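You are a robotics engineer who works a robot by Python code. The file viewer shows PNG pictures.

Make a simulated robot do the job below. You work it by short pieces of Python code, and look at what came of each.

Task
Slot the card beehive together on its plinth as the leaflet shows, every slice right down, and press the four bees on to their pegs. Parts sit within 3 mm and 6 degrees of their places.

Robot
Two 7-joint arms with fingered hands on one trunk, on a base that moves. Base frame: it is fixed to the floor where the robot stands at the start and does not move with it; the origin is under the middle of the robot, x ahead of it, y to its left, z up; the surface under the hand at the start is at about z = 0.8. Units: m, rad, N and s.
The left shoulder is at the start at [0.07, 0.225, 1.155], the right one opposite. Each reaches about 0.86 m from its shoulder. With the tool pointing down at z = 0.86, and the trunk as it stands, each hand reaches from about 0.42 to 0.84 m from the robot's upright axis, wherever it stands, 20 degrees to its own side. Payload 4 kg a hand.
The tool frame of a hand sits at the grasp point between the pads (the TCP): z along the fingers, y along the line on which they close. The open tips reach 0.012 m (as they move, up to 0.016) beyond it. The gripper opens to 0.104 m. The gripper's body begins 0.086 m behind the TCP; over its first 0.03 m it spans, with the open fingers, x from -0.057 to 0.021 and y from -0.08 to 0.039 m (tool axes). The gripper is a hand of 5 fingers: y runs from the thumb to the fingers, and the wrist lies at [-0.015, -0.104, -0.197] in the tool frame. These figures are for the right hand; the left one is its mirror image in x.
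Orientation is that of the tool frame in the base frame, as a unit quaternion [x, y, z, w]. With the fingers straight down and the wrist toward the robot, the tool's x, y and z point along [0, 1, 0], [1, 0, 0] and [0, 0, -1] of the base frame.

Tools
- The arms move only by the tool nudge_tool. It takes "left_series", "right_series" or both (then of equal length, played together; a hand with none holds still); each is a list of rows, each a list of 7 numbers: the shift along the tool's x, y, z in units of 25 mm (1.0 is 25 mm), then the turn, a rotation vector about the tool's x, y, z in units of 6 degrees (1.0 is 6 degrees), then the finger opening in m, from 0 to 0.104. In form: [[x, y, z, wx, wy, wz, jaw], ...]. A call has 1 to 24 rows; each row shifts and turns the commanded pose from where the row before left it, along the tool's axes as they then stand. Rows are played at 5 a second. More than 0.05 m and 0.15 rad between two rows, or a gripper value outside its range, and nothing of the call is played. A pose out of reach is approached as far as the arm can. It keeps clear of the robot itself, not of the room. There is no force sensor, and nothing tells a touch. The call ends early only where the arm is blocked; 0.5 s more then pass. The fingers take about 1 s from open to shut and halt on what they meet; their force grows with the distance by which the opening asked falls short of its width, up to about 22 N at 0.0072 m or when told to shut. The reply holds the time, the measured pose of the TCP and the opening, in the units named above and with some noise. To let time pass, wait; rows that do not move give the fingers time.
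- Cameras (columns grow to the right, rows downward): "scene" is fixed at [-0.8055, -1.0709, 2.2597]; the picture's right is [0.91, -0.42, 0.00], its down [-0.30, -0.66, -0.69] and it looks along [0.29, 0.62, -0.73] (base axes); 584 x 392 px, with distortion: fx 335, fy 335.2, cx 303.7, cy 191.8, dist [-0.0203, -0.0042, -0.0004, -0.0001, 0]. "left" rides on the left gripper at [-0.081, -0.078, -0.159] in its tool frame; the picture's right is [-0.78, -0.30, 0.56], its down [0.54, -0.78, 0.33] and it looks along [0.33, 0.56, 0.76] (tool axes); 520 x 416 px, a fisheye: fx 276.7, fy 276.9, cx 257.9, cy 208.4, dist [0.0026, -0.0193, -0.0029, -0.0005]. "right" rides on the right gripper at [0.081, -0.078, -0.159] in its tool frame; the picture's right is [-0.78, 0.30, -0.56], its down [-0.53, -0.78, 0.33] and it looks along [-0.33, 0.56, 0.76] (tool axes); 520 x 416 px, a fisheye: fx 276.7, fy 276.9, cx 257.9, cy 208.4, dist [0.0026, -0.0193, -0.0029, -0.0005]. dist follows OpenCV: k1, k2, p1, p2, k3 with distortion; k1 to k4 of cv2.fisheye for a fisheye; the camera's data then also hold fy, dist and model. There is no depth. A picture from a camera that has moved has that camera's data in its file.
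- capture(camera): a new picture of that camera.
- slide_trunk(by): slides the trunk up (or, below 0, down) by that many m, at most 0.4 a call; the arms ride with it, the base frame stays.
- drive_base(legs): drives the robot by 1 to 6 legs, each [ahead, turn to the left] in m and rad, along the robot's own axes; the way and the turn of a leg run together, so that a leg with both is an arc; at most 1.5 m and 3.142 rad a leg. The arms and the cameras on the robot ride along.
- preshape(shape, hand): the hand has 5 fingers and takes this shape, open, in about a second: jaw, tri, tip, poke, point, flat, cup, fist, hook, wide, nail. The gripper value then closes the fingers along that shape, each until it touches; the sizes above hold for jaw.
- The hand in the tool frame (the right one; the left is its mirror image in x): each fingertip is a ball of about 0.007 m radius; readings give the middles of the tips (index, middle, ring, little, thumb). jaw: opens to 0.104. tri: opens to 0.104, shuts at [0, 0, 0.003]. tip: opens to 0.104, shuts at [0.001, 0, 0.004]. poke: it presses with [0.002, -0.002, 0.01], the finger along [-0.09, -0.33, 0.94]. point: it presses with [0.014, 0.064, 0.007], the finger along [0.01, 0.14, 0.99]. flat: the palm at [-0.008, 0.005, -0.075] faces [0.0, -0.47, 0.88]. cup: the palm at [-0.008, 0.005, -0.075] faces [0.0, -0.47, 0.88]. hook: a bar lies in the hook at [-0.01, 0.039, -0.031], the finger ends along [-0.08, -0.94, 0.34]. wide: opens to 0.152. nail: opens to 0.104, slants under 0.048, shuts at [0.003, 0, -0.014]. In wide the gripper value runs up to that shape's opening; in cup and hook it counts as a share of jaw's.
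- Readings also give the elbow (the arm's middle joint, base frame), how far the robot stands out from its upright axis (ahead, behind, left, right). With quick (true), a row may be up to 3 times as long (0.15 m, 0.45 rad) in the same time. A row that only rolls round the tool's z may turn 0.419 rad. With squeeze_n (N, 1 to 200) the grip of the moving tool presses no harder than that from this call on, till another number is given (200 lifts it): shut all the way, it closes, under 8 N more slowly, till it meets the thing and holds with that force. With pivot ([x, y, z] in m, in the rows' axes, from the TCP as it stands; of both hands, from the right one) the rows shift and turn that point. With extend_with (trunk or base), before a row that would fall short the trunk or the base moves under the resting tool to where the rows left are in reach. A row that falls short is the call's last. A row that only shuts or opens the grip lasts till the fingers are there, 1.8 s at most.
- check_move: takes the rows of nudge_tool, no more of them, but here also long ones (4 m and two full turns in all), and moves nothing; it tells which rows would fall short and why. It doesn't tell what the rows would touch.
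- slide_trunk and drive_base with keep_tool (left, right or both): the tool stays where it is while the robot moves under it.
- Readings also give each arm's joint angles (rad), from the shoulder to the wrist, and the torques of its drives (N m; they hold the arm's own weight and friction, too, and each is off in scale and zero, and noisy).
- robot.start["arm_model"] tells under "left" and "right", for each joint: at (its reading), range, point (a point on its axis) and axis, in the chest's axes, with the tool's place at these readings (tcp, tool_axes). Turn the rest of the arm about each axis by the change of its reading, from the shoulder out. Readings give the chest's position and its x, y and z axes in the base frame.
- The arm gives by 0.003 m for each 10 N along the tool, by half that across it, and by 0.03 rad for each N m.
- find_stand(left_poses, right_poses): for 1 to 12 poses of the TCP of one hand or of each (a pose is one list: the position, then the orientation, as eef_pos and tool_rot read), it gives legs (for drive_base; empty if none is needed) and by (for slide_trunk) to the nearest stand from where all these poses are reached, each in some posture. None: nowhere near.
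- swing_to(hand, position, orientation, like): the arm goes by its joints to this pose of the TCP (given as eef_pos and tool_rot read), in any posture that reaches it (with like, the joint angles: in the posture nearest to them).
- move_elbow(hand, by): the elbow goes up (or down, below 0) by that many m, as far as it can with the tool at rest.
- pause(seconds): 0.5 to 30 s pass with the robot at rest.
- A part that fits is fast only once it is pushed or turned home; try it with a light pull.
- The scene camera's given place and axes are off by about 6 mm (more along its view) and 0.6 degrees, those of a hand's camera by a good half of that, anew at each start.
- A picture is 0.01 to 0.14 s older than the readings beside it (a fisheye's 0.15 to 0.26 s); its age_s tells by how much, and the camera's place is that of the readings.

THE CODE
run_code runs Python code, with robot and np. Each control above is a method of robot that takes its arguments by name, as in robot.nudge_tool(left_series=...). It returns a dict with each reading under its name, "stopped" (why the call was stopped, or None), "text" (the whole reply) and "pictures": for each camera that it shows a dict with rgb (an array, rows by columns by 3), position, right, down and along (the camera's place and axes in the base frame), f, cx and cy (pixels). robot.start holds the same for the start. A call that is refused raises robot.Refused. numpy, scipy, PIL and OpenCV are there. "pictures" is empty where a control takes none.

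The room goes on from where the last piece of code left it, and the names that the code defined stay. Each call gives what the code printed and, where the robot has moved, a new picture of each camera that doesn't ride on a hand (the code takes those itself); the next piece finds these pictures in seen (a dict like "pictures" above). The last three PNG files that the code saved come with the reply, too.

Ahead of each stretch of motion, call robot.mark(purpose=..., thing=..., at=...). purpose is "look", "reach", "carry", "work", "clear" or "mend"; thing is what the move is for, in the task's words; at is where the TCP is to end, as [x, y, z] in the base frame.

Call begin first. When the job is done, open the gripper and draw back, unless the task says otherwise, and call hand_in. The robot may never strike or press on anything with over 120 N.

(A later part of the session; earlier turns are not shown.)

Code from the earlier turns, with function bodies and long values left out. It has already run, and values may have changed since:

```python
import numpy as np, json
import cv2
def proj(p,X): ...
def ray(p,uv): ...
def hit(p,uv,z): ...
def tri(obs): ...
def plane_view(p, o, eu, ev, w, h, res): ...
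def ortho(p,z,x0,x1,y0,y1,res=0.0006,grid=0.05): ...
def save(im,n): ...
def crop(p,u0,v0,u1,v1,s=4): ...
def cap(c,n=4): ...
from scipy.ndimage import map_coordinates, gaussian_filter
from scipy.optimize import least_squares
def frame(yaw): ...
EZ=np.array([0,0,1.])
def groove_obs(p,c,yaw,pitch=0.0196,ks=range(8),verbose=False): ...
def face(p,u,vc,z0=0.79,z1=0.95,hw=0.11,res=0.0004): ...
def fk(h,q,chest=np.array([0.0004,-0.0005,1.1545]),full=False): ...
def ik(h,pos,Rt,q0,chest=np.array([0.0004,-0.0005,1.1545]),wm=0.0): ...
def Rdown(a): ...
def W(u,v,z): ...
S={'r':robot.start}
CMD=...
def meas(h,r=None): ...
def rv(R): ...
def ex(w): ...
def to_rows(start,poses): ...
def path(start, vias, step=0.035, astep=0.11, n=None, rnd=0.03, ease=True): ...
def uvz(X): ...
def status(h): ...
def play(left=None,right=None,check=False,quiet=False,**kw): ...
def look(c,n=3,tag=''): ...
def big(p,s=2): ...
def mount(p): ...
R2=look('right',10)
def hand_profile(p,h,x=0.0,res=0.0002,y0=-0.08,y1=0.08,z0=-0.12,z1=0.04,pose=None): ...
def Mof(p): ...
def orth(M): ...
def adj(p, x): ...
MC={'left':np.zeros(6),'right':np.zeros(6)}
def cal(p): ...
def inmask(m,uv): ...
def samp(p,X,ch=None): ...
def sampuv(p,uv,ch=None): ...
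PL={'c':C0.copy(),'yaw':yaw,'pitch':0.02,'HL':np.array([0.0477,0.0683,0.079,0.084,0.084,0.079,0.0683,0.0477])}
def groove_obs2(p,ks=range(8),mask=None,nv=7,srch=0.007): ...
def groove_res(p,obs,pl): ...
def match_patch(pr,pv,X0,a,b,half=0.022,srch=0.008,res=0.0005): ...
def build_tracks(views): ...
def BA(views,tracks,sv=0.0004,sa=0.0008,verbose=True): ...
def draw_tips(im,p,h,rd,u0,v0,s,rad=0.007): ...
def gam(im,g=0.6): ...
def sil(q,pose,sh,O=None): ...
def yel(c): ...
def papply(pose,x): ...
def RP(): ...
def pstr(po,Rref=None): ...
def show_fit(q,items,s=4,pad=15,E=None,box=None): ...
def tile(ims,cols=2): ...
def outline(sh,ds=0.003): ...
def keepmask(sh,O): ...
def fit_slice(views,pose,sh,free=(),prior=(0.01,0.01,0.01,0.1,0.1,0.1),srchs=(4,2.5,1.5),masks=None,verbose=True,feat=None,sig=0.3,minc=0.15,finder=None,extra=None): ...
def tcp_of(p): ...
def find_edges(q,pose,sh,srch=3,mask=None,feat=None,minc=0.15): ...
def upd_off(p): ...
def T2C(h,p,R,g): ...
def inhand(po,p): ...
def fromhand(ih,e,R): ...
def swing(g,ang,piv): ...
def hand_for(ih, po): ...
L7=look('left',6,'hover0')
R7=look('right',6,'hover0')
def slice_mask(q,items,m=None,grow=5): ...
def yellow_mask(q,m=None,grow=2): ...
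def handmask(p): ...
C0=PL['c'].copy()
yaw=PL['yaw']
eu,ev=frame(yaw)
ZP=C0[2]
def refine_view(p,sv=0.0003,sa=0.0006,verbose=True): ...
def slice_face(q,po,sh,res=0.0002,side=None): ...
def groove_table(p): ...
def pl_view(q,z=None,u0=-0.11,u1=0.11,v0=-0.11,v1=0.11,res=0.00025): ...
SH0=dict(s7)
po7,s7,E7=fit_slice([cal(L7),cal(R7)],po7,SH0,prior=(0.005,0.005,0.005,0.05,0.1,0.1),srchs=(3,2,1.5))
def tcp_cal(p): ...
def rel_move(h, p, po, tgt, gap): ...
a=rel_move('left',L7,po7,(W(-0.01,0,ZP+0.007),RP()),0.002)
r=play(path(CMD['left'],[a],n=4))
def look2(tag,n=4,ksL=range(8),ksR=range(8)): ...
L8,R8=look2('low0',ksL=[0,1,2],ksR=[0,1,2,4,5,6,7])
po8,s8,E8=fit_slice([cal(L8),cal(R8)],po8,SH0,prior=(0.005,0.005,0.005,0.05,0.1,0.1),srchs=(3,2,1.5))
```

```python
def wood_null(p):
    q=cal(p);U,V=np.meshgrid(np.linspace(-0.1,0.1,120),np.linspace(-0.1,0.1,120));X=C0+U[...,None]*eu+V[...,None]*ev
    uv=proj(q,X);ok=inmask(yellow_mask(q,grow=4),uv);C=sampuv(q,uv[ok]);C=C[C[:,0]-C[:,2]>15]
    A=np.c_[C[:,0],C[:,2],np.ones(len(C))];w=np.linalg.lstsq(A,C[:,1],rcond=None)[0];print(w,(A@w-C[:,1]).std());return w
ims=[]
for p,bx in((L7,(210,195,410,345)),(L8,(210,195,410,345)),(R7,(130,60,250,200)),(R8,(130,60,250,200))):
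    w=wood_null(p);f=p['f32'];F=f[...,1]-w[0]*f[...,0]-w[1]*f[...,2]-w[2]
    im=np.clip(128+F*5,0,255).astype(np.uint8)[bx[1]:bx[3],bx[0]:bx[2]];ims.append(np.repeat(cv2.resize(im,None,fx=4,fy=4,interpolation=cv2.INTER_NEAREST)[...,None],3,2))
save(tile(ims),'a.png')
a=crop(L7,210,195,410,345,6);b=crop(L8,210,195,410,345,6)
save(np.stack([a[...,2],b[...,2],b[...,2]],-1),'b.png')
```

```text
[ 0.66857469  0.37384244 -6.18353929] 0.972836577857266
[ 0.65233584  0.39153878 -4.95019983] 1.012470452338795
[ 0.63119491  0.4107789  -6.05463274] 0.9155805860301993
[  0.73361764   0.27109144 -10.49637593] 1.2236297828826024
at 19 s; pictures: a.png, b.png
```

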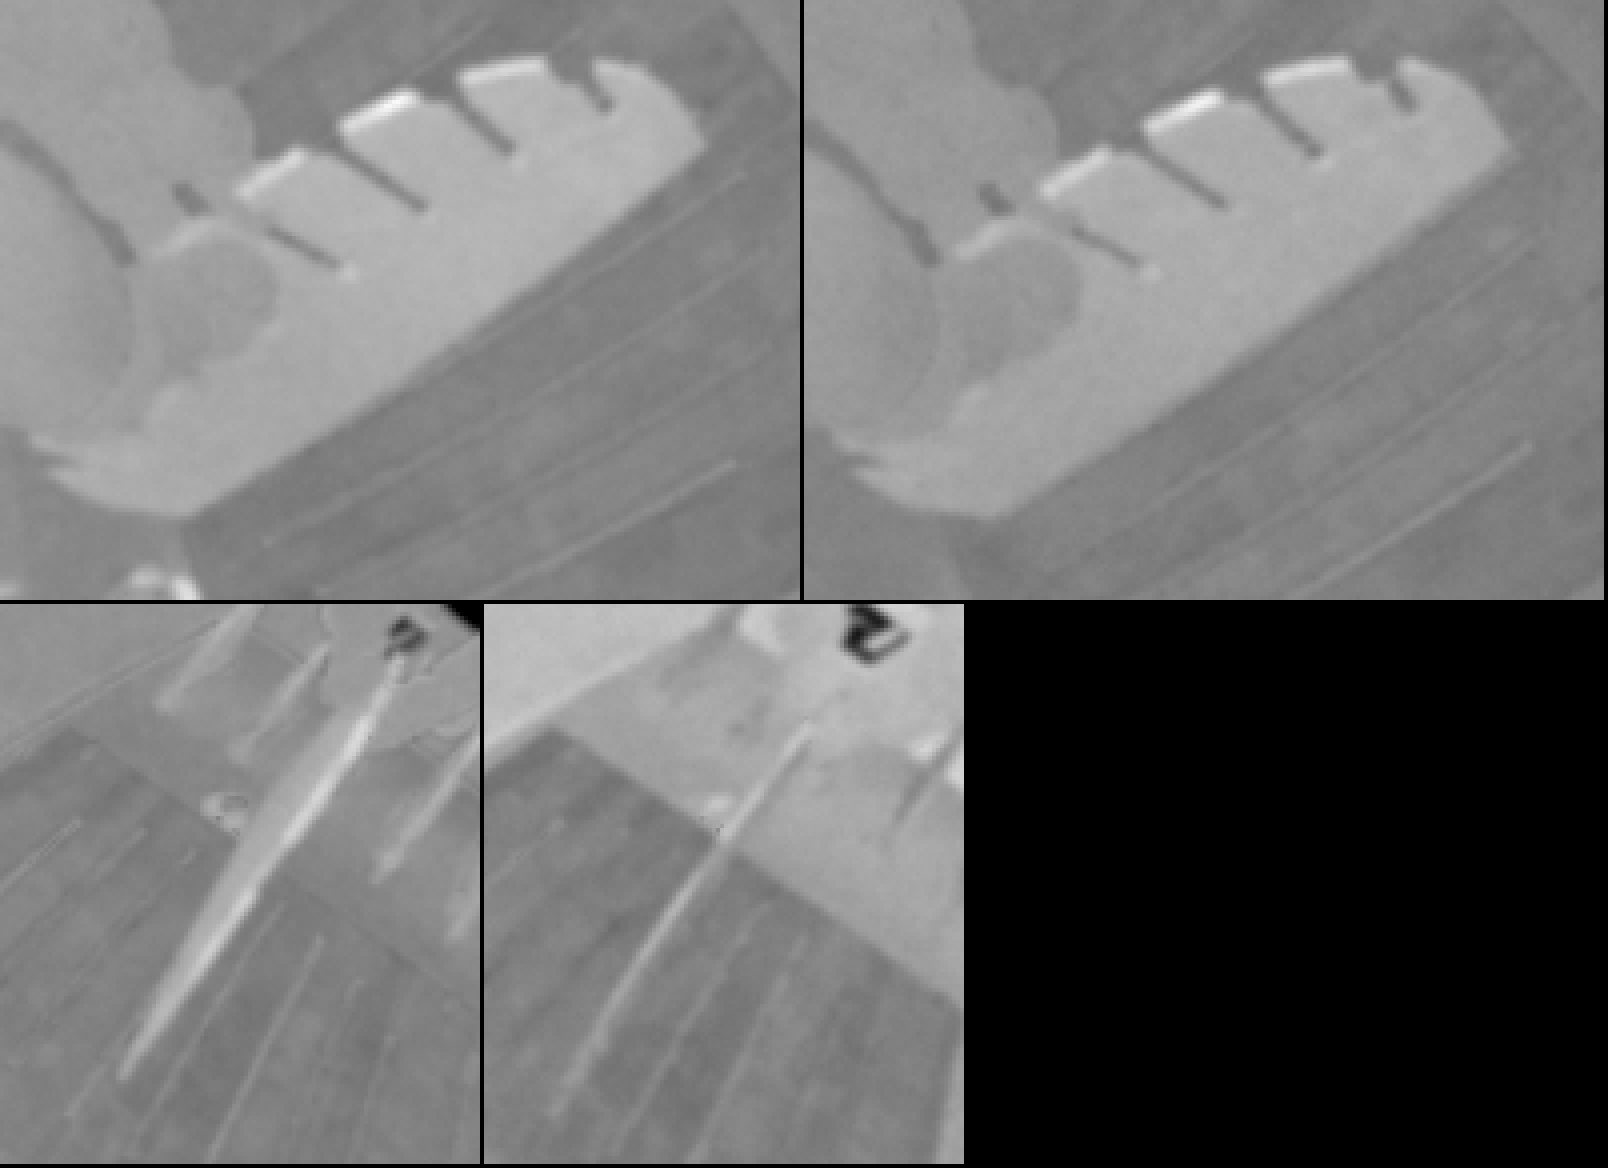

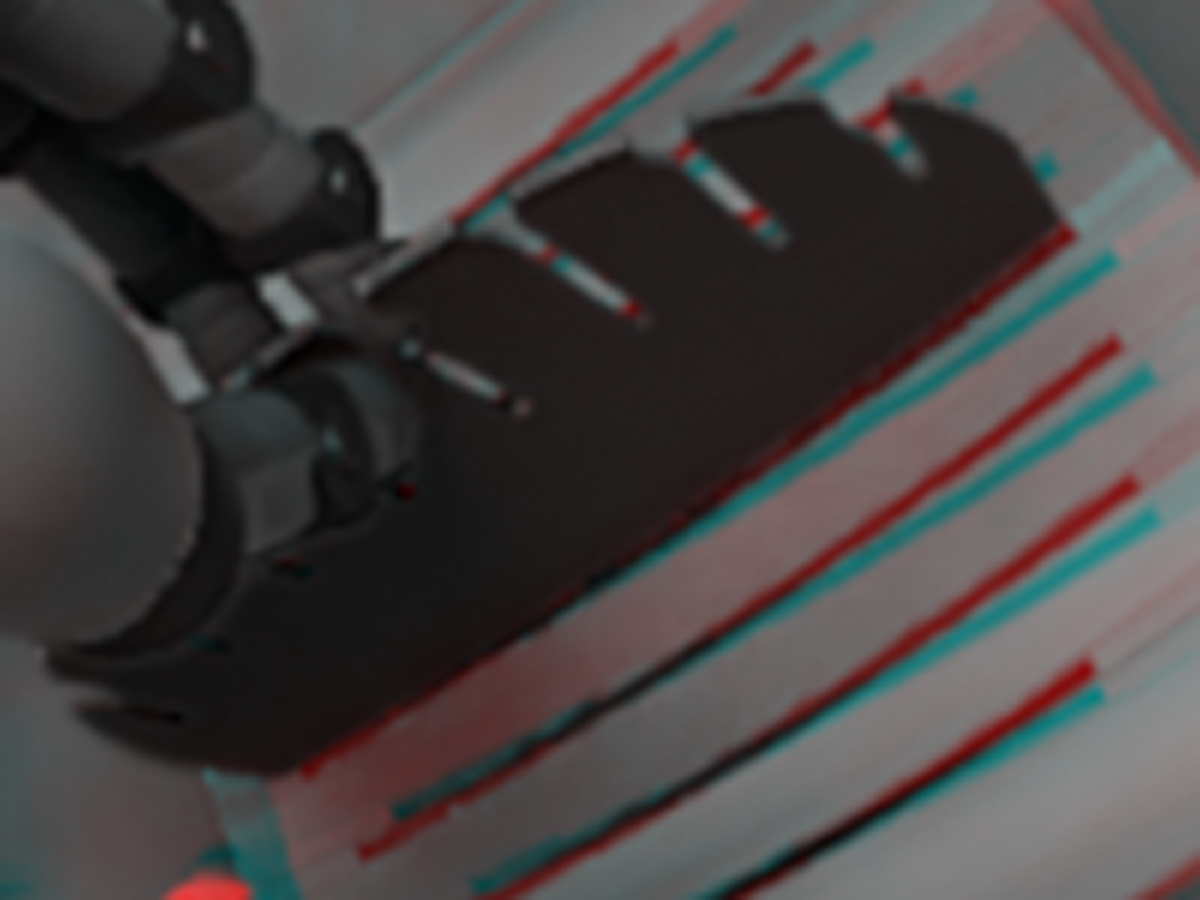

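```python
def hp(p):
    if 'hp' not in p:
        g=np.log(p['f32'].mean(-1)+10);p['hp']=(gaussian_filter(g,0.7)-gaussian_filter(g,3)).astype(np.float32)
    return p['hp']
def register(p,ref,mask=None,verbose=True,sv=0.0004,sa=0.002):
    # same still camera: tie view p to ref through the static background
    q=cal(ref);m=handmask(ref) if mask is None else mask;A=hp(ref);B=hp(p);obs=[]
    for v in range(20,400,12):
        for u in range(20,500,12):
            if not m[v-10:v+11,u-10:u+11].all(): continue
            a=A[v-8:v+9,u-8:u+9];gy,gx=np.gradient(a);H=np.array([[(gx*gx).sum(),(gx*gy).sum()],[(gx*gy).sum(),(gy*gy).sum()]]);ew,evv=np.linalg.eigh(H)
            if ew[1]<0.05: continue
            d=np.zeros(2);J,I=np.mgrid[v-8:v+9,u-8:u+9]
            for _ in range(6):
                b=map_coordinates(B,[J+d[1],I+d[0]],order=1);s=(a*b).sum()/max((b*b).sum(),1e-9);e=a-s*b
                d+=np.linalg.solve(H+np.eye(2)*0.01,[(gx*e).sum(),(gy*e).sum()])
            cc=(a*b).sum()/np.sqrt((a*a).sum()*(b*b).sum()+1e-12)
            if cc<0.96 or np.abs(d).max()>3: continue
            X=hit(q,np.array([u,v],float),0.81);rr=ray(q,np.array([u,v],float))
            if rr[2]>-0.15 or uvz(X)[0]<-0.13: X=q['position']+rr*1.1
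            for k in (0,1):
                if ew[k]>0.05: obs.append((X,np.array([u,v])+d,evv[:,k]))
    X=np.array([o[0] for o in obs]);U=np.array([o[1] for o in obs]);N=np.array([o[2] for o in obs])
    base=dict(p)
    for k in('position','right','down','along'): base[k]=q[k]
    f=lambda x:np.r_[x[:3]/0.001,x[3:]/0.005,((proj(adj(base,x),X)-U)*N).sum(1)/0.08]
    s=least_squares(f,np.zeros(6),loss='soft_l1',x_scale=0.001);qq=adj(base,s.x)
    M=orth(Mof(p));p['dx']=np.r_[M.T@(qq['position']-p['position']),rv(M.T@Mof(qq))]-MC[p['cam']]
    if verbose: print('  reg',len(obs),(s.x[:3]*1e3).round(2),np.degrees(s.x[3:]).round(3),'med',np.median(np.abs(s.fun[6:])*0.08).round(3))
register(R7,R2);register(R8,R2)
WN={'left':np.array([0.66,0.383,-5.6]),'right':np.array([0.631,0.411,-6.05])}
def find_edges(q,pose,sh,srch=3,mask=None,feat=None,minc=0.15):
    O=outline(sh);X,uv,nn,vis=sil(q,pose,sh,O)
    t=np.arange(-srch-3,srch+3.01,0.25);tg=np.stack([-nn[:,1],nn[:,0]],1)
    Pp=uv[:,None,:]+t[None,:,None]*nn[:,None,:]
    C=(sampuv(q,Pp)*2+sampuv(q,Pp+0.8*tg[:,None])+sampuv(q,Pp-0.8*tg[:,None]))/4
    F=yel(C);ok=keepmask(sh,O)&inmask(np.ones((416,520)) if mask is None else mask,Pp).all(1)
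    w=WN[q['cam']];FW=C[...,1]-w[0]*C[...,0]-w[1]*C[...,2]-w[2]
    out=[]
    for i in np.where(ok)[0]:
        co=C[i,-5:].mean(0);yo=yel(co);wood=yo>0.13
        if wood:
            if FW[i,-5:].mean()>4.5: continue
            lin=FW[i]-FW[i,-8:].mean();th=2.2
        else:
            lin=(C[i,:,0]-C[i,:,2])-yo*(C[i,:,0]+C[i,:,2]+15);th=10
        g=lin[:-4]-lin[4:];g=g[10:-10]
        pk=[j for j in range(1,len(g)-1) if g[j]>=g[j-1] and g[j]>g[j+1] and g[j]>max(th,0.45*g.max())]
        if not pk: continue
        j=max(pk,key=lambda j:g[j]);jc=j+12
        if F[i,jc-10:jc].max()<0.38: continue
        top=lin[jc-7:jc].max()
        if abs(lin[jc+7:jc+11].mean())>0.3*top: continue
        ww=np.clip(g-0.5*g[j],0,None);ww[:max(0,j-6)]=0;ww[j+7:]=0
        te=(ww*t[12:-12]).sum()/ww.sum()
        out.append((i,*(uv[i]+te*nn[i])))
    return np.array(out).reshape(-1,3)
def cam2(po,q):
    M=Mof(q);return M.T@(po[0]-q['position']),M.T@po[1]
def cam2w(pc,q):
    M=Mof(q);return q['position']+M@pc[0],M@pc[1]
for fr in ((),('T','k','e','t'),('w','T','k','e','t')):
    print(fr)
    po7,s7,E7=fit_slice([cal(L7)],po7,SH0,prior=(0.005,0.005,0.005,0.05,0.1,0.1),srchs=(3,2,1.5))
    po7,s7,E7=fit_slice([cal(L7),cal(R7)],po7,SH0,free=fr,prior=(0.005,0.005,0.005,0.05,0.1,0.1),srchs=(3,2,1.5))
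    g=cam2w(cam2(po7,cal(L7)),cal(L8));print('  pred',pstr(g))
    po8,s8,E8=fit_slice([cal(L8),cal(R8)],g,s7,prior=(0.002,0.002,0.002,0.02,0.02,0.02),srchs=(2,1.5))
save(tile([show_fit(cal(L7),[(po7,s7)],4,E=E7[0]),show_fit(cal(L8),[(po8,s8)],4,E=E8[0])]),'a.png');save(tile([show_fit(cal(R7),[(po7,s7)],8,E=E7[1],pad=8),show_fit(cal(R8),[(po8,s8)],8,E=E8[1],pad=8)]),'b.png')
```

```text
reg 601 [ 0.94  0.07 -0.35] [ 0.017 -0.158 -0.009] med 0.066
  reg 595 [1.03 0.19 0.02] [ 0.023 -0.172  0.023] med 0.078
()
  uvz [-11.95   2.83 844.14] rot(u,v,z) [2.16 2.49 5.43] {} sd [0.11 0.11 0.25] [0.23 0.07 0.09] [(96, 0.15)]
  uvz [-10.77   3.11 841.42] rot(u,v,z) [2.25 2.83 5.42] {} sd [0.05 0.1  0.13] [0.17 0.05 0.04] [(88, 0.21), (101, 0.34)]
  pred uvz [-9.6600e+00  2.3000e-01  8.3138e+02] rot(u,v,z) [-0.25  0.24  0.21]
  uvz [-1.0340e+01  6.6000e-01  8.3502e+02] rot(u,v,z) [ 0.42 -0.68 -0.15] {} sd [0.08 0.15 0.15] [0.39 0.08 0.05] [(55, 0.19), (48, 0.22)]
('T', 'k', 'e', 't')
  uvz [-11.95   2.83 844.14] rot(u,v,z) [2.16 2.49 5.43] {} sd [0.11 0.11 0.25] [0.23 0.07 0.09] [(96, 0.15)]
  uvz [-10.85   4.55 839.78] rot(u,v,z) [3.03 2.67 5.73] {'T': 0.0274, 'k': 0.9519, 'e': 2.1067, 't': 0.0015} sd [0.1  0.14 0.28] [0.26 0.11 0.08] [(90, 0.22), (103, 0.2)]
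  pred uvz [ -9.53   1.59 829.68] rot(u,v,z) [0.51 0.06 0.55]
  uvz [-9.7900e+00 -2.5000e-01  8.2888e+02] rot(u,v,z) [-2.32 -0.05  0.98] {} sd [0.11 0.22 0.25] [0.53 0.11 0.08] [(55, 0.2), (29, 0.61)]
('w', 'T', 'k', 'e', 't')
  uvz [-11.94   2.84 844.13] rot(u,v,z) [2.17 2.49 5.44] {} sd [0.11 0.11 0.25] [0.23 0.07 0.09] [(96, 0.15)]
  uvz [-10.68   4.57 839.34] rot(u,v,z) [2.58 2.62 5.55] {'w': 0.0849, 'T': 0.0172, 'k': 1.0487, 'e': 2.2635, 't': 0.0015} sd [0.09 0.11 0.28] [0.22 0.11 0.07] [(95, 0.15), (98, 0.24)]
  pred uvz [ -9.34   1.57 829.25] rot(u,v,z) [0.07 0.02 0.36]
  uvz [ -9.13   1.48 828.75] rot(u,v,z) [-0.24 -0.06  0.47] {} sd [0.11 0.21 0.26] [0.52 0.12 0.08] [(58, 0.21), (22, 0.27)]
at 19 s; pictures: a.png, b.png
```

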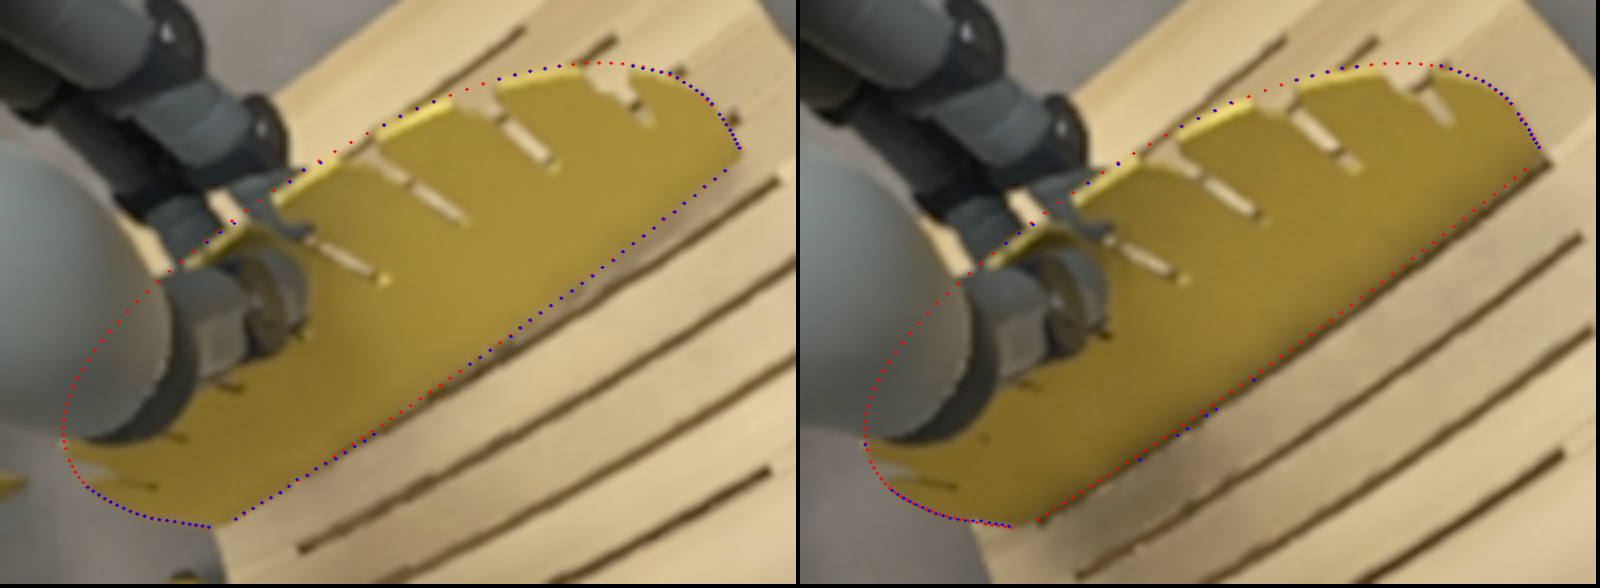

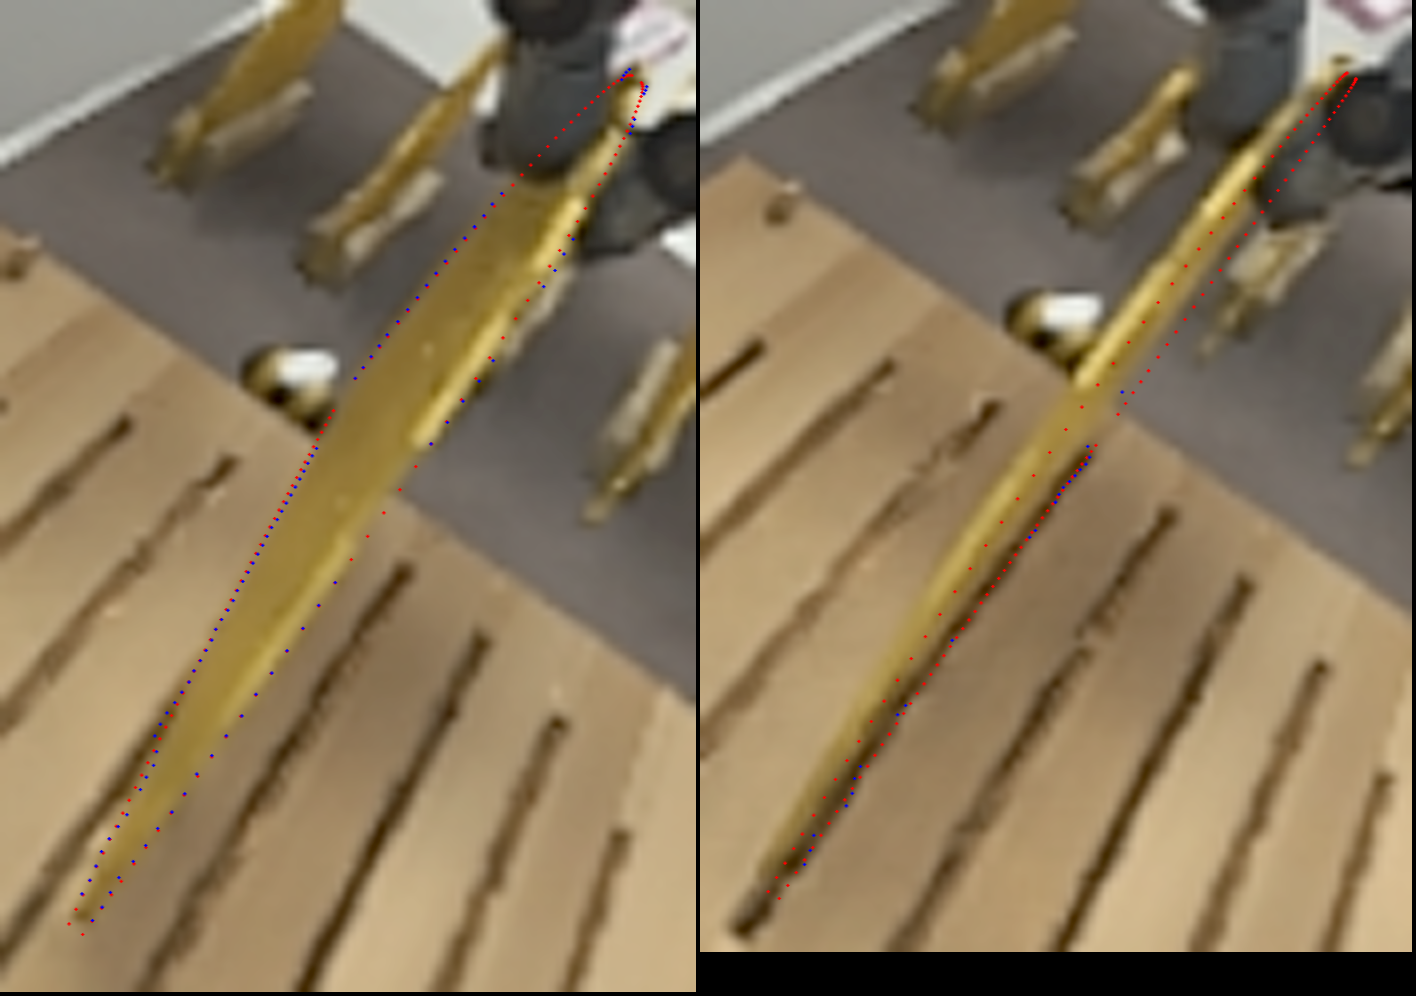

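```python
r=robot.pause(seconds=0.5);S['r']=r;status('left')
L9,R9=look2('low0b',ksL=[0,1,2],ksR=[0,1,2,4,5,6,7]);register(R9,R2)
print(L9['position']-L8['position'],R9['position']-R8['position'],L9['poss'],L9['age_s'])
a=crop(L8,210,195,450,400,5);b=crop(L9,210,195,450,400,5)
save(np.stack([a[...,0],b[...,0],b[...,0]],-1),'a.png')
a=crop(R8,120,40,270,210,6);b=crop(R9,120,40,270,210,6)
save(np.stack([a[...,2],b[...,2],b[...,2]],-1),'b.png')
print(uvz(cal(R9)['position']),uvz(cal(L9)['position']),uvz(cal(L7)['position']))
```

```text
left t 19.1 uvz [-1.040e+01 -5.000e-01  9.334e+02] err mm [-0.6  2.3  0.2] deg [0.1  0.51 0.18] gap 0.0 q [ 1.44 -0.2  -1.58  1.66  0.7  -1.61  1.57] chest z 1.1526
  view left 25 [0.11 1.06 0.15] [-0.084  0.017  0.024] rms 0.34
  view right 58 [-0.37 -0.01  0.55] [ 0.02  -0.14  -0.077] rms 0.79
  reg 582 [ 0.97  0.25 -0.07] [ 0.022 -0.171  0.022] med 0.075
[ 2.e-04 -1.e-04  3.e-04] [0. 0. 0.] [[ 0.3198 -0.2637  1.0831]
 [ 0.3198 -0.2637  1.0831]
 [ 0.3198 -0.2637  1.0831]
 [ 0.3198 -0.2637  1.0831]] 0.18
[ 4.43728360e-04 -3.02025735e-01  1.02791296e+00] [-0.11866759 -0.06909136  1.07941697] [-0.10082975 -0.08610008  1.09093892]
at 19 s; pictures: scene, a.png, b.png
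```

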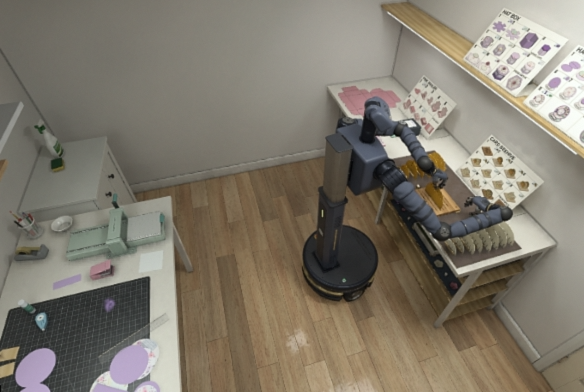

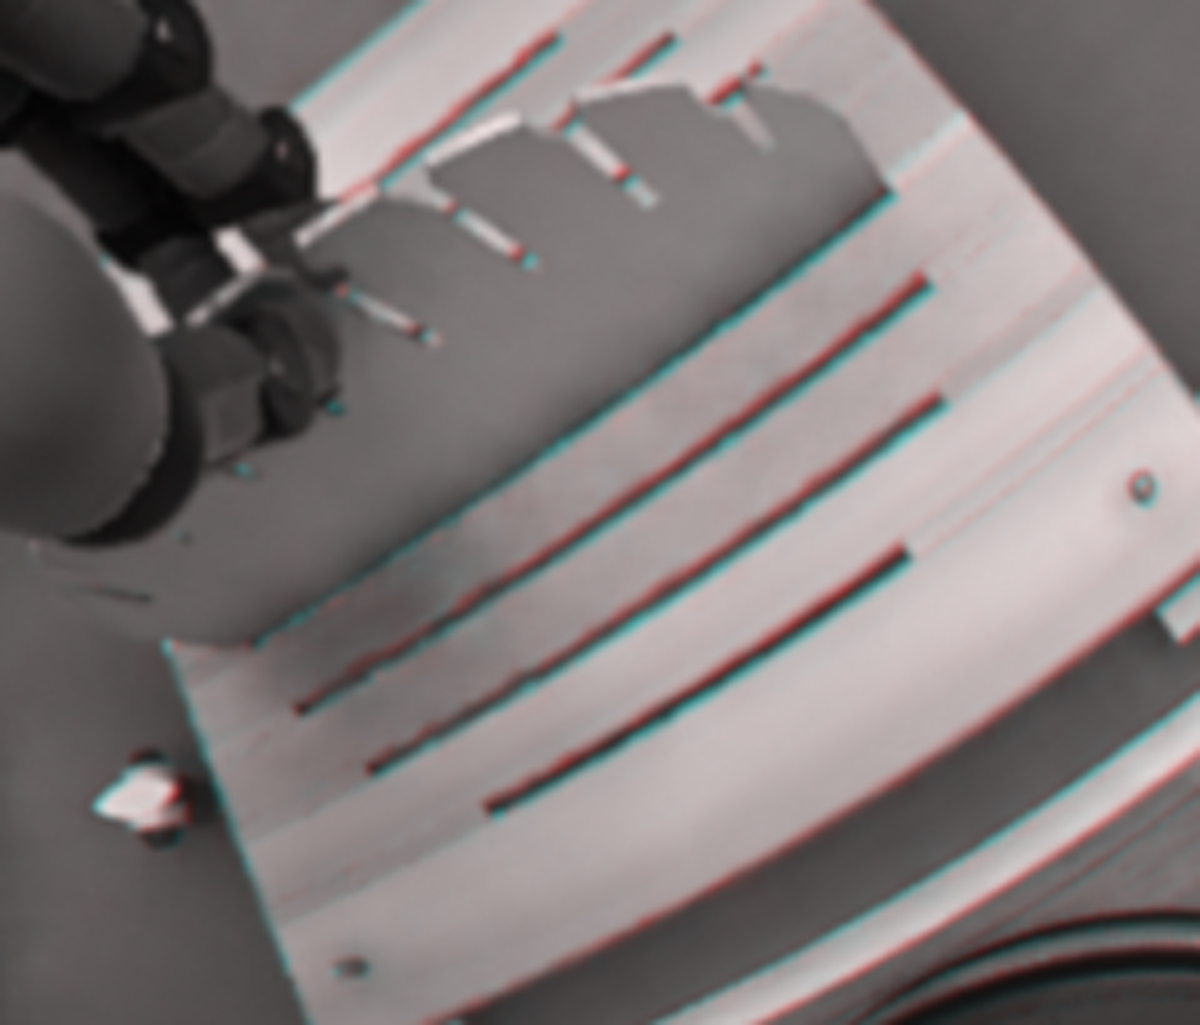

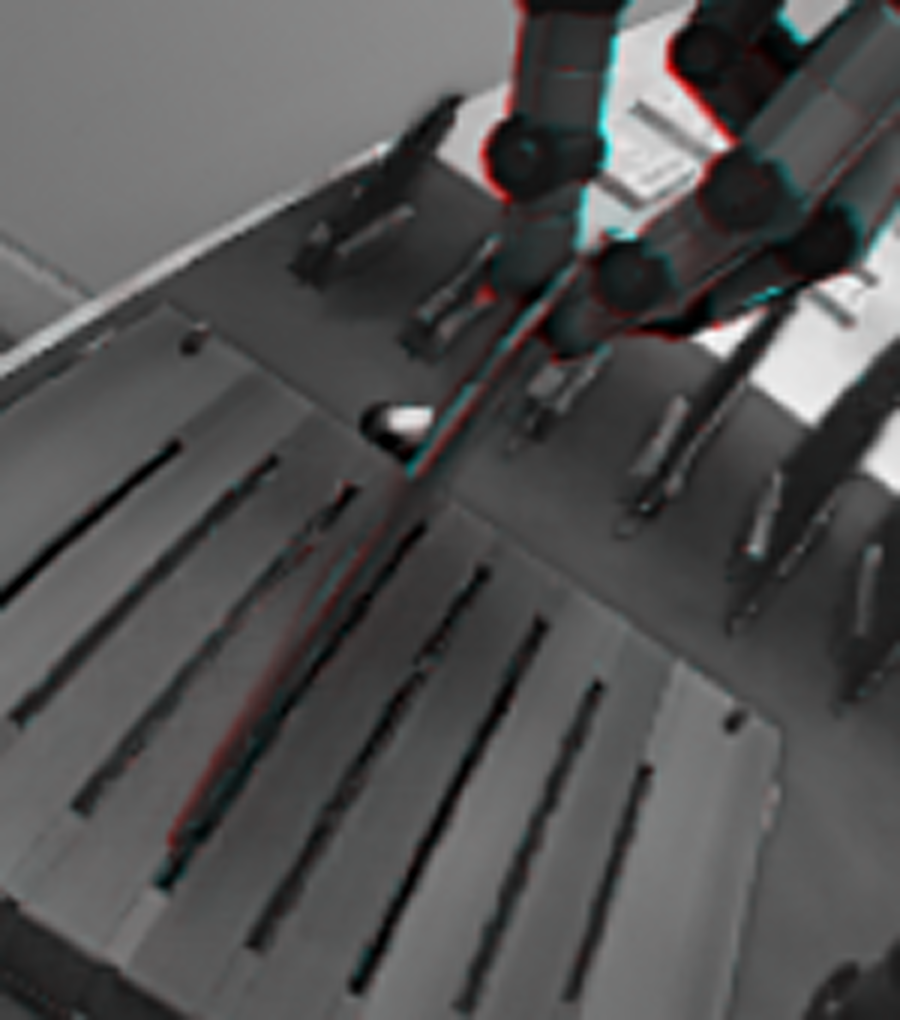

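```python
def slot_feats(q,po,sh,verbose=False):
    # centre lines of slots that can be seen through, on the mid-plane
    out=[];w=WN[q['cam']];m=handmask(q)
    d=po[1].T@(q['position']-po[0])
    for c in np.arange(-0.07,0.071,0.02):
        if abs(c)>sh['w']-0.008: continue
        if abs((c-d[1])/d[0])>1.0: continue
        e=sh['e'];top=sh['k']*sh['w']*(1-abs(c/sh['w'])**e)**(1/e)
        h0,h1=(sh['T']+top*0.5+0.006,sh['T']+top-0.012) if sh['kind']=='Y' else (0.008,top*0.5-0.004)
        if h1-h0<0.003: h0,h1=(h0+h1)/2-0.002,(h0+h1)/2+0.002
        for hh in np.array_split(np.linspace(h0,h1,12),2):
            ss=np.arange(-0.006,0.00601,0.0002);X=po[0]+(c+ss)[:,None,None]*po[1][:,1]+hh[None,:,None]*po[1][:,2]
            if not inmask(m,proj(q,X)).all(): continue
            C=samp(q,X).mean(1);g=C[:,2];g=g-np.interp(ss,[ss[3],ss[-4]],[g[:6].mean(),g[-6:].mean()])
            if g.max()<20: continue
            ww=np.clip(g-0.4*g.max(),0,None);sc=(ww*ss).sum()/ww.sum()
            out.append((c,hh.mean(),proj(q,po[0]+(c+sc)*po[1][:,1]+hh.mean()*po[1][:,2])))
            if verbose: print(round(c,3),round(hh.mean(),3),round(sc*1e3,2),round(g.max()))
    return out
def slot_res(q,F,po,sig=0.0002):
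    if not F: return np.zeros(0)
    d=ray(q,np.array([f[2] for f in F]));t=((po[0]-q['position'])@po[1][:,0])/(d@po[1][:,0]);X=q['position']+t[:,None]*d
    return ((X-po[0])@po[1][:,1]-np.array([f[0] for f in F]))/sig
q7=cal(L7);pr=(0.005,0.005,0.005,0.05,0.1,0.1)
po7,s7,E7=fit_slice([q7],po7,SH0,prior=pr,srchs=(3,2,1.5))
F=slot_feats(q7,po7,s7,True)
po7,s7,E7=fit_slice([q7],po7,SH0,free=('w','T','k','e'),prior=pr,srchs=(2,1.5,1.5),extra=lambda po,s:slot_res(q7,F,po))
print(slot_res(q7,F,po7).round(1))
g=cam2w(cam2(po7,q7),cal(L9));print('  pred',pstr(g))
save(slice_face(q7,po7,s7),'a.png')
save(tile([show_fit(cal(L9),[(g,s7)],5),show_fit(cal(R9),[(g,s7)],8,pad=8)]),'b.png')
def strip(q,k,res=0.0001,v0=-0.1,v1=0.13):
    u=(k-3.5)*0.02;im=plane_view(q,W(u+0.012,v1,ZP),-ev,-eu*0.25,v1-v0,0.096,0.0002).copy()
    for du in np.arange(-0.01,0.0101,0.001): j=int(round((0.012-du)/0.00005));cv2.line(im,(im.shape[1]-(40 if abs(du)<1e-6 else 15),j),(im.shape[1],j),(255,0,0),1)
    return im
save(tile([strip(cal(R9),3),strip(cal(R2),3)],1),'c.png')
```

```text
uvz [-11.95   2.82 844.14] rot(u,v,z) [2.16 2.49 5.43] {} sd [0.11 0.11 0.25] [0.23 0.07 0.09] [(96, 0.15)]
-0.07 0.055 0.18 78
-0.05 0.063 0.28 96
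-0.05 0.073 0.32 64
-0.03 0.069 0.37 77
-0.03 0.082 0.45 51
  uvz [-11.64   2.94 843.23] rot(u,v,z) [1.99 2.13 5.39] {'w': 0.0835, 'T': 0.0151, 'k': 1.0628, 'e': 2.3133} sd [0.71 0.34 1.65] [0.24 0.45 0.12] [(96, 0.14)]
[-0.3  0.1  0.   0.3  0.3]
  pred uvz [-1.1570e+01 -1.6000e-01  8.3239e+02] rot(u,v,z) [-0.59 -0.3   0.12]
at 19 s; pictures: a.png, b.png, c.png
```

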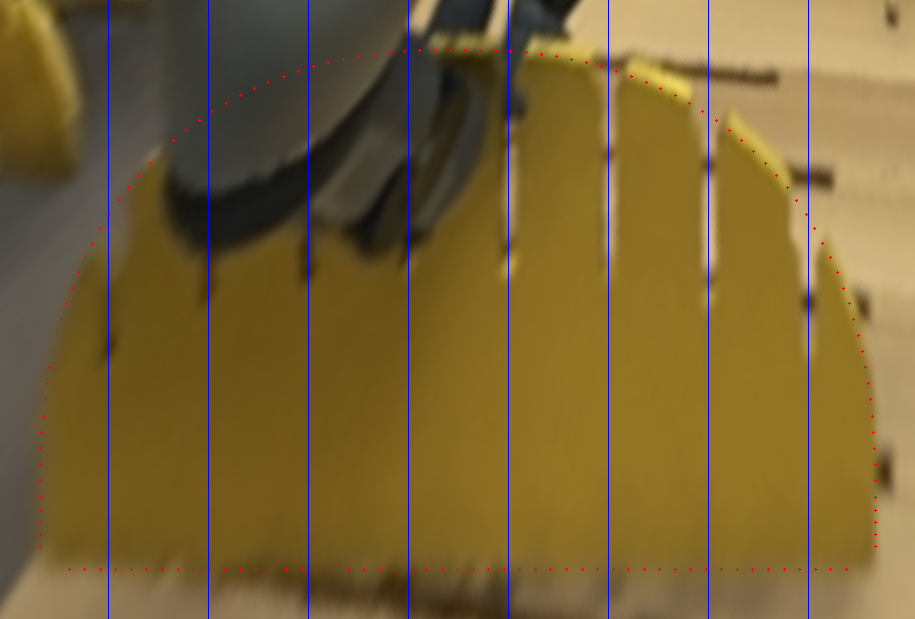

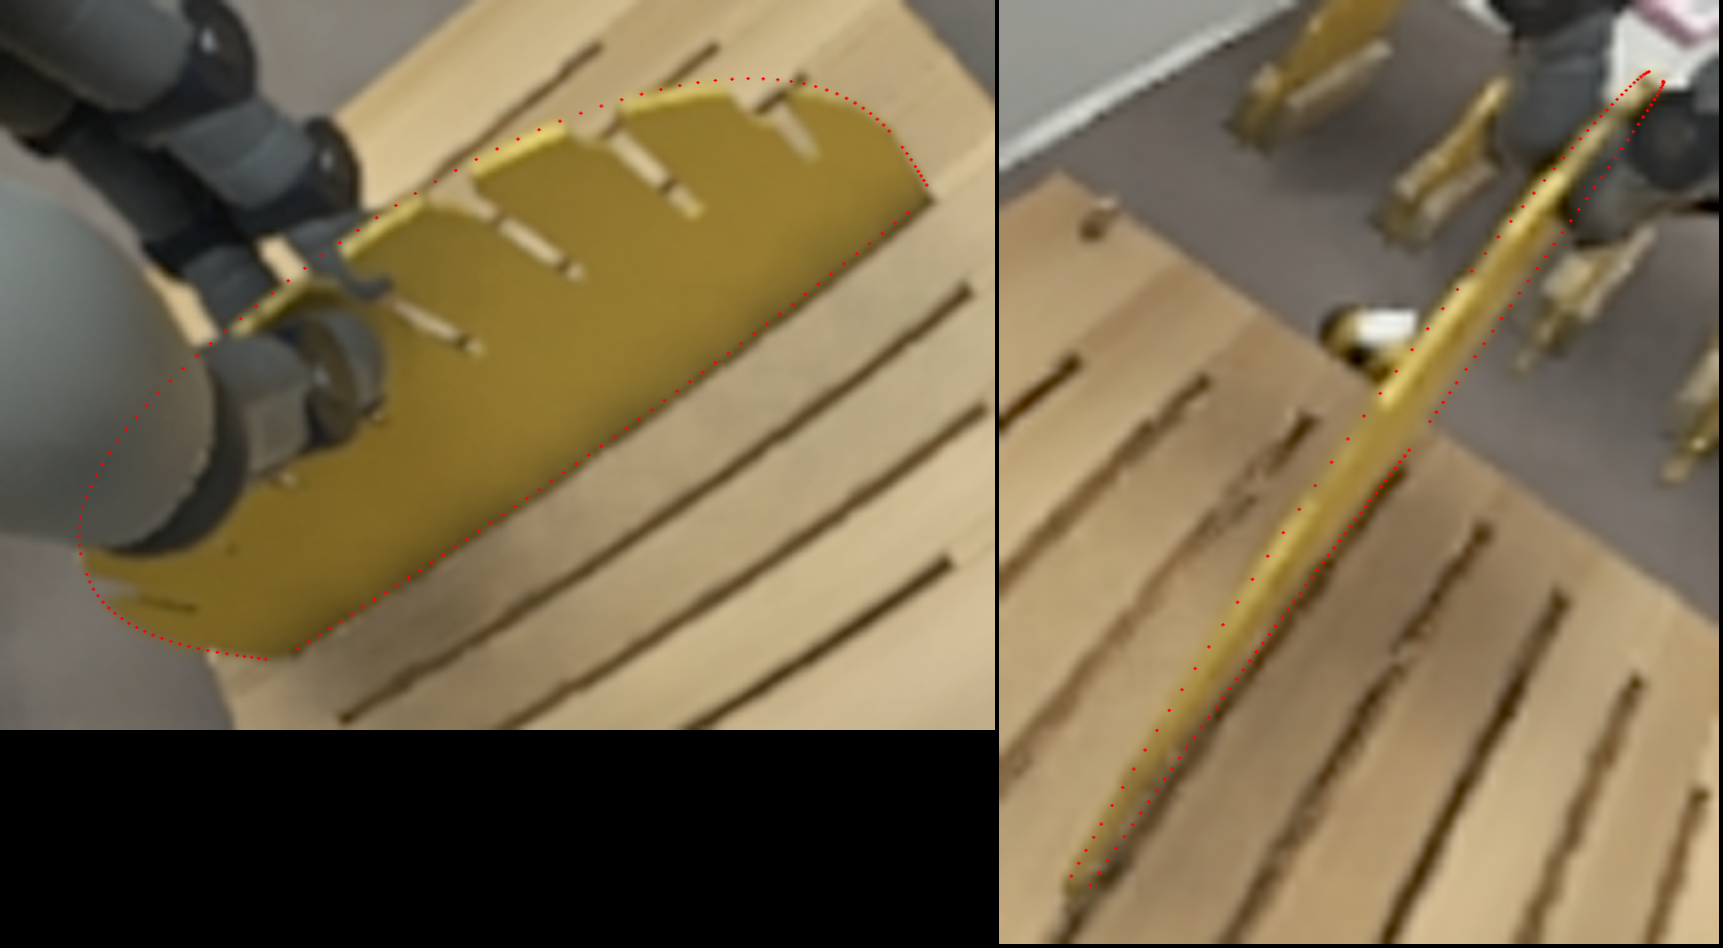

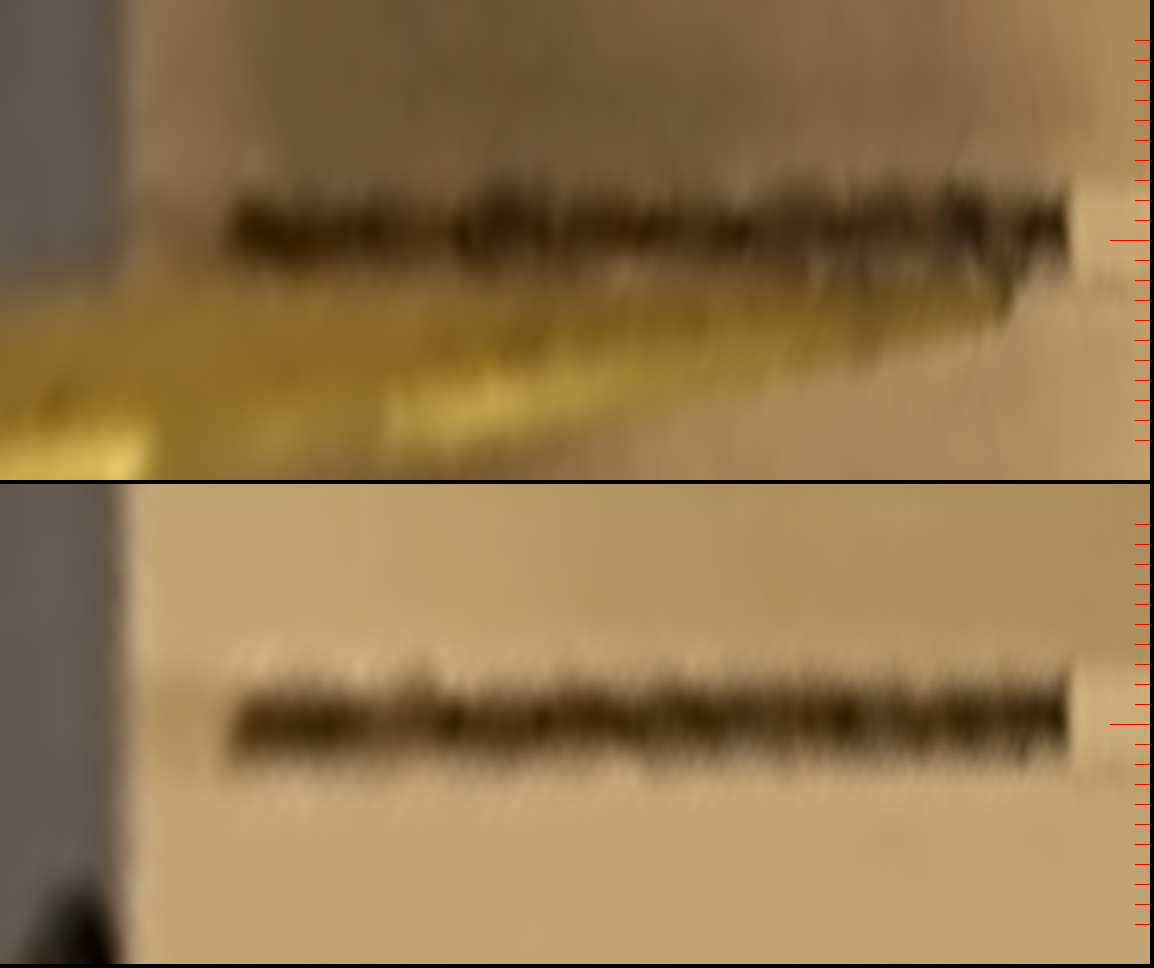

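```python
q9=cal(L9);sc=0.994
SH0=dict(s7);SH0['w']*=sc;SH0['T']*=sc
po9=(q9['position']+(g[0]-q9['position'])*sc,g[1]);print(pstr(po9))
IHC=cam2(po9,q9)
def settle(): S['r']=robot.pause(seconds=0.5)
a=rel_move('left',L9,po9,(W(-0.01,0,ZP+0.003),RP()),0.002)
r=play(path(CMD['left'],[a],n=3));settle()
L10,R10=look2('low0c',ksL=[0,1,2],ksR=[0,1,2,4,5,6,7]);register(R10,R2)
g=cam2w(IHC,cal(L10));print('  pred',pstr(g))
save(tile([show_fit(cal(L10),[(g,SH0)],5),show_fit(cal(R10),[(g,SH0)],8,pad=8)]),'b.png')
save(strip(cal(R10),3),'c.png')
```

```text
uvz [-1.2210e+01 -5.7000e-01  8.3387e+02] rot(u,v,z) [-0.59 -0.3   0.12]
left t 20.0 uvz [ -8.7  -1.6 927.5] err mm [-1.8  1.8  0.5] deg [ 0.02 -0.03 -0.08] gap 0.0 q [ 1.44 -0.2  -1.59  1.65  0.69 -1.59  1.56] chest z 1.1526
  view left 25 [ 0.69  1.29 -0.08] [-0.107  0.09  -0.003] rms 0.33
  view right 60 [-0.28 -0.    0.62] [ 0.02  -0.153 -0.066] rms 0.87
  reg 579 [ 1.    0.23 -0.08] [ 0.016 -0.172  0.016] med 0.075
  pred uvz [-9.6200e+00 -5.9000e-01  8.2791e+02] rot(u,v,z) [-0.15 -0.46 -0.35]
at 20 s; pictures: scene, b.png, c.png
```

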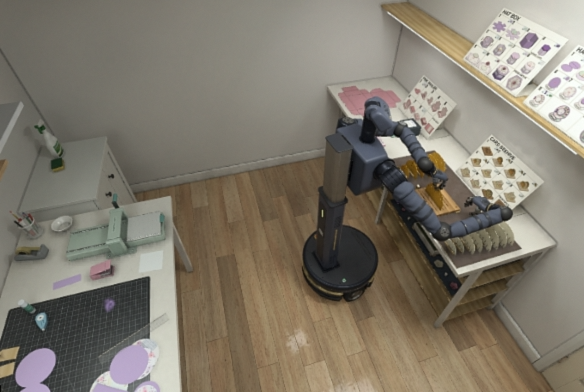

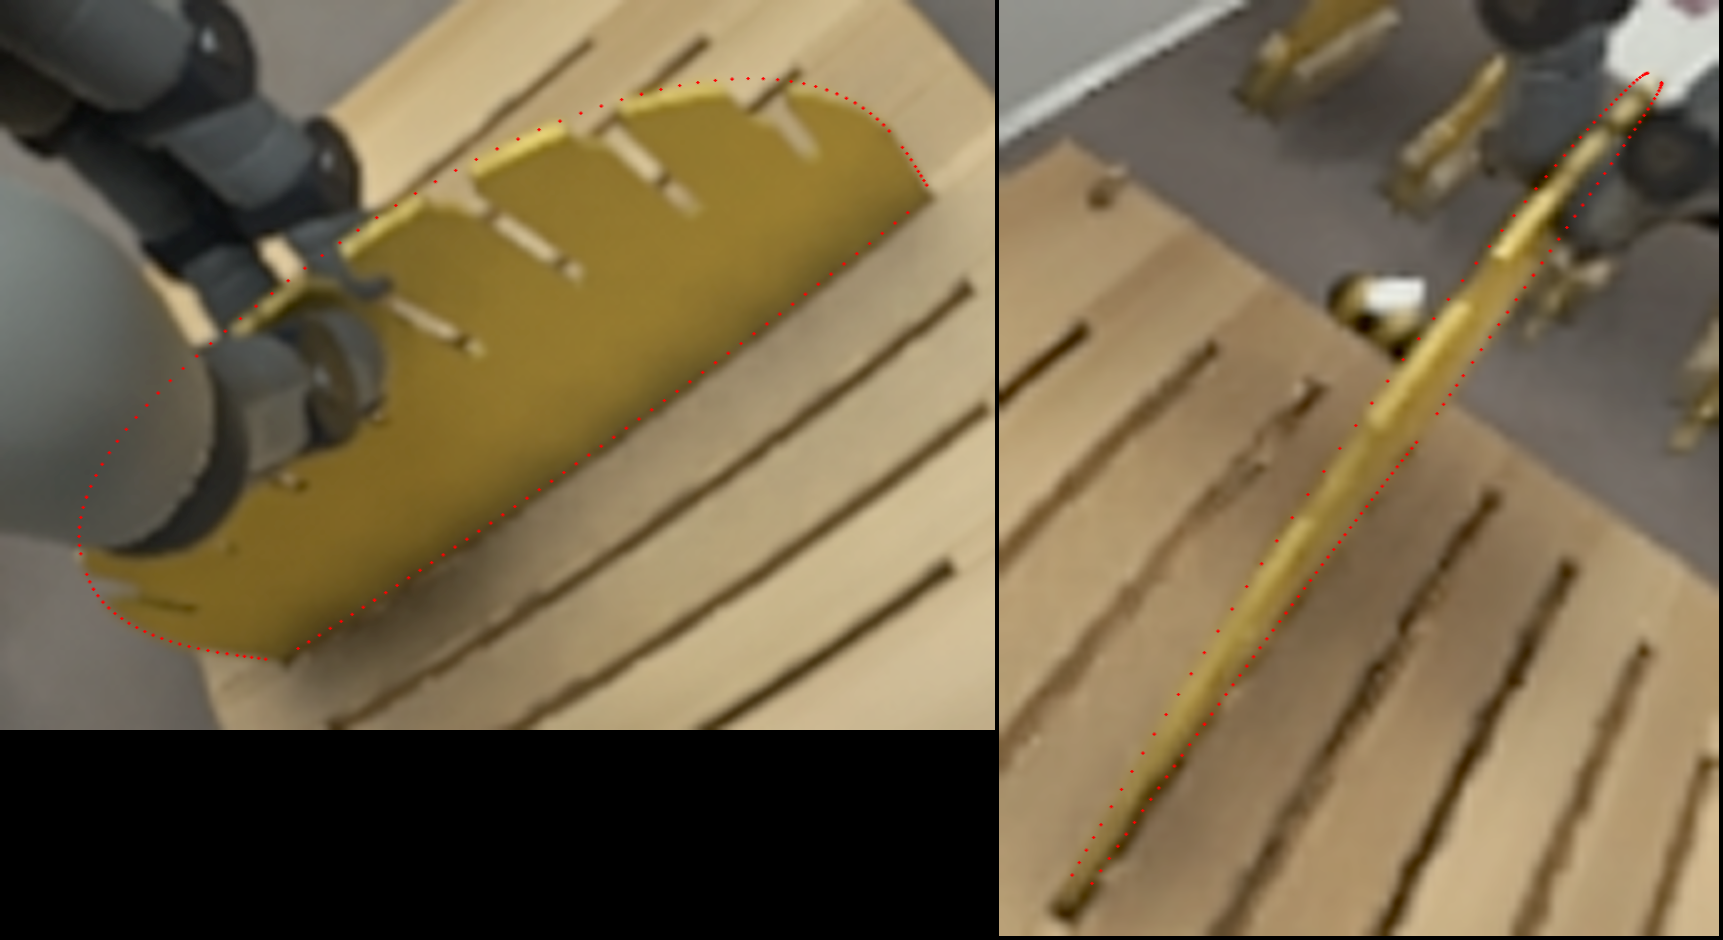

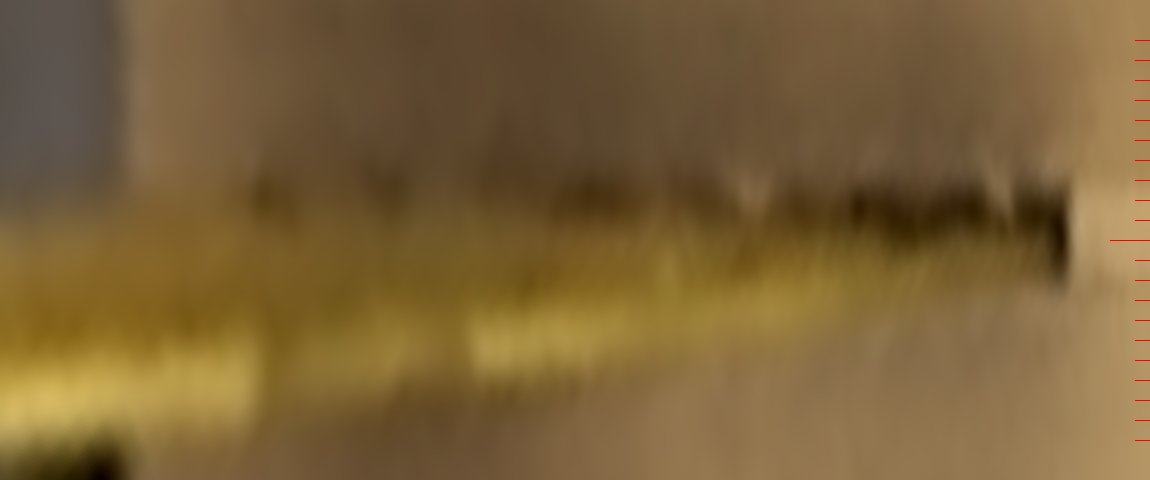

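```python
a=rel_move('left',L10,g,(W(-0.0099,0,ZP+0.002),RP()),0.002)
ps=[a]+[(a[0]-EZ*d,a[1],0.002) for d in (0.003,0.007,0.011)]
r=play(ps);settle();print(r['left_fingertips'])
L11,R11=look2('in0',ksL=[0,1,2],ksR=[0,1,2,4,5,6,7]);register(R11,R2)
g=cam2w(IHC,cal(L11));print('  pred',pstr(g))
s=dict(SH0,hmin=0.012)
po,_,E=fit_slice([cal(L11)],g,s,prior=(0.003,0.003,0.003,0.05,0.05,0.05),srchs=(3,2,1.5))
save(tile([show_fit(cal(L11),[(g,SH0)],5),show_fit(cal(R11),[(g,SH0)],8,pad=8)]),'b.png')
save(strip(cal(R11),3),'c.png')
```

```text
left t 21.6 uvz [ -9.4  -2.  915.3] err mm [-3.   1.2  0.5] deg [-0.06  0.1  -0.08] gap 0.0 q [ 1.42 -0.21 -1.61  1.64  0.68 -1.58  1.57] chest z 1.1525
[[-0.0089, 0.006, 0.0041], [0.0087, 0.0046, 0.0034], [0.0257, -0.0059, -0.0628], [0.0374, -0.0074, -0.0683], [0.0002, -0.0066, 0.0034]]
  view left 25 [0.68 0.87 0.1 ] [-0.046  0.094  0.019] rms 0.41
  view right 62 [-0.22 -0.01  0.45] [ 0.021 -0.176 -0.083] rms 0.98
  reg 577 [ 0.84  0.32 -0.22] [ 0.028 -0.165  0.022] med 0.073
  pred uvz [-9.8900e+00 -2.3000e-01  8.1608e+02] rot(u,v,z) [ 0.06 -0.04  0.19]
  uvz [-9.2900e+00 -4.4000e-01  8.1957e+02] rot(u,v,z) [ 1.84 -0.31  0.46] {} sd [0.3  0.36 0.31] [0.93 0.21 0.13] [(46, 0.16)]
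at 22 s; pictures: scene, b.png, c.png
```

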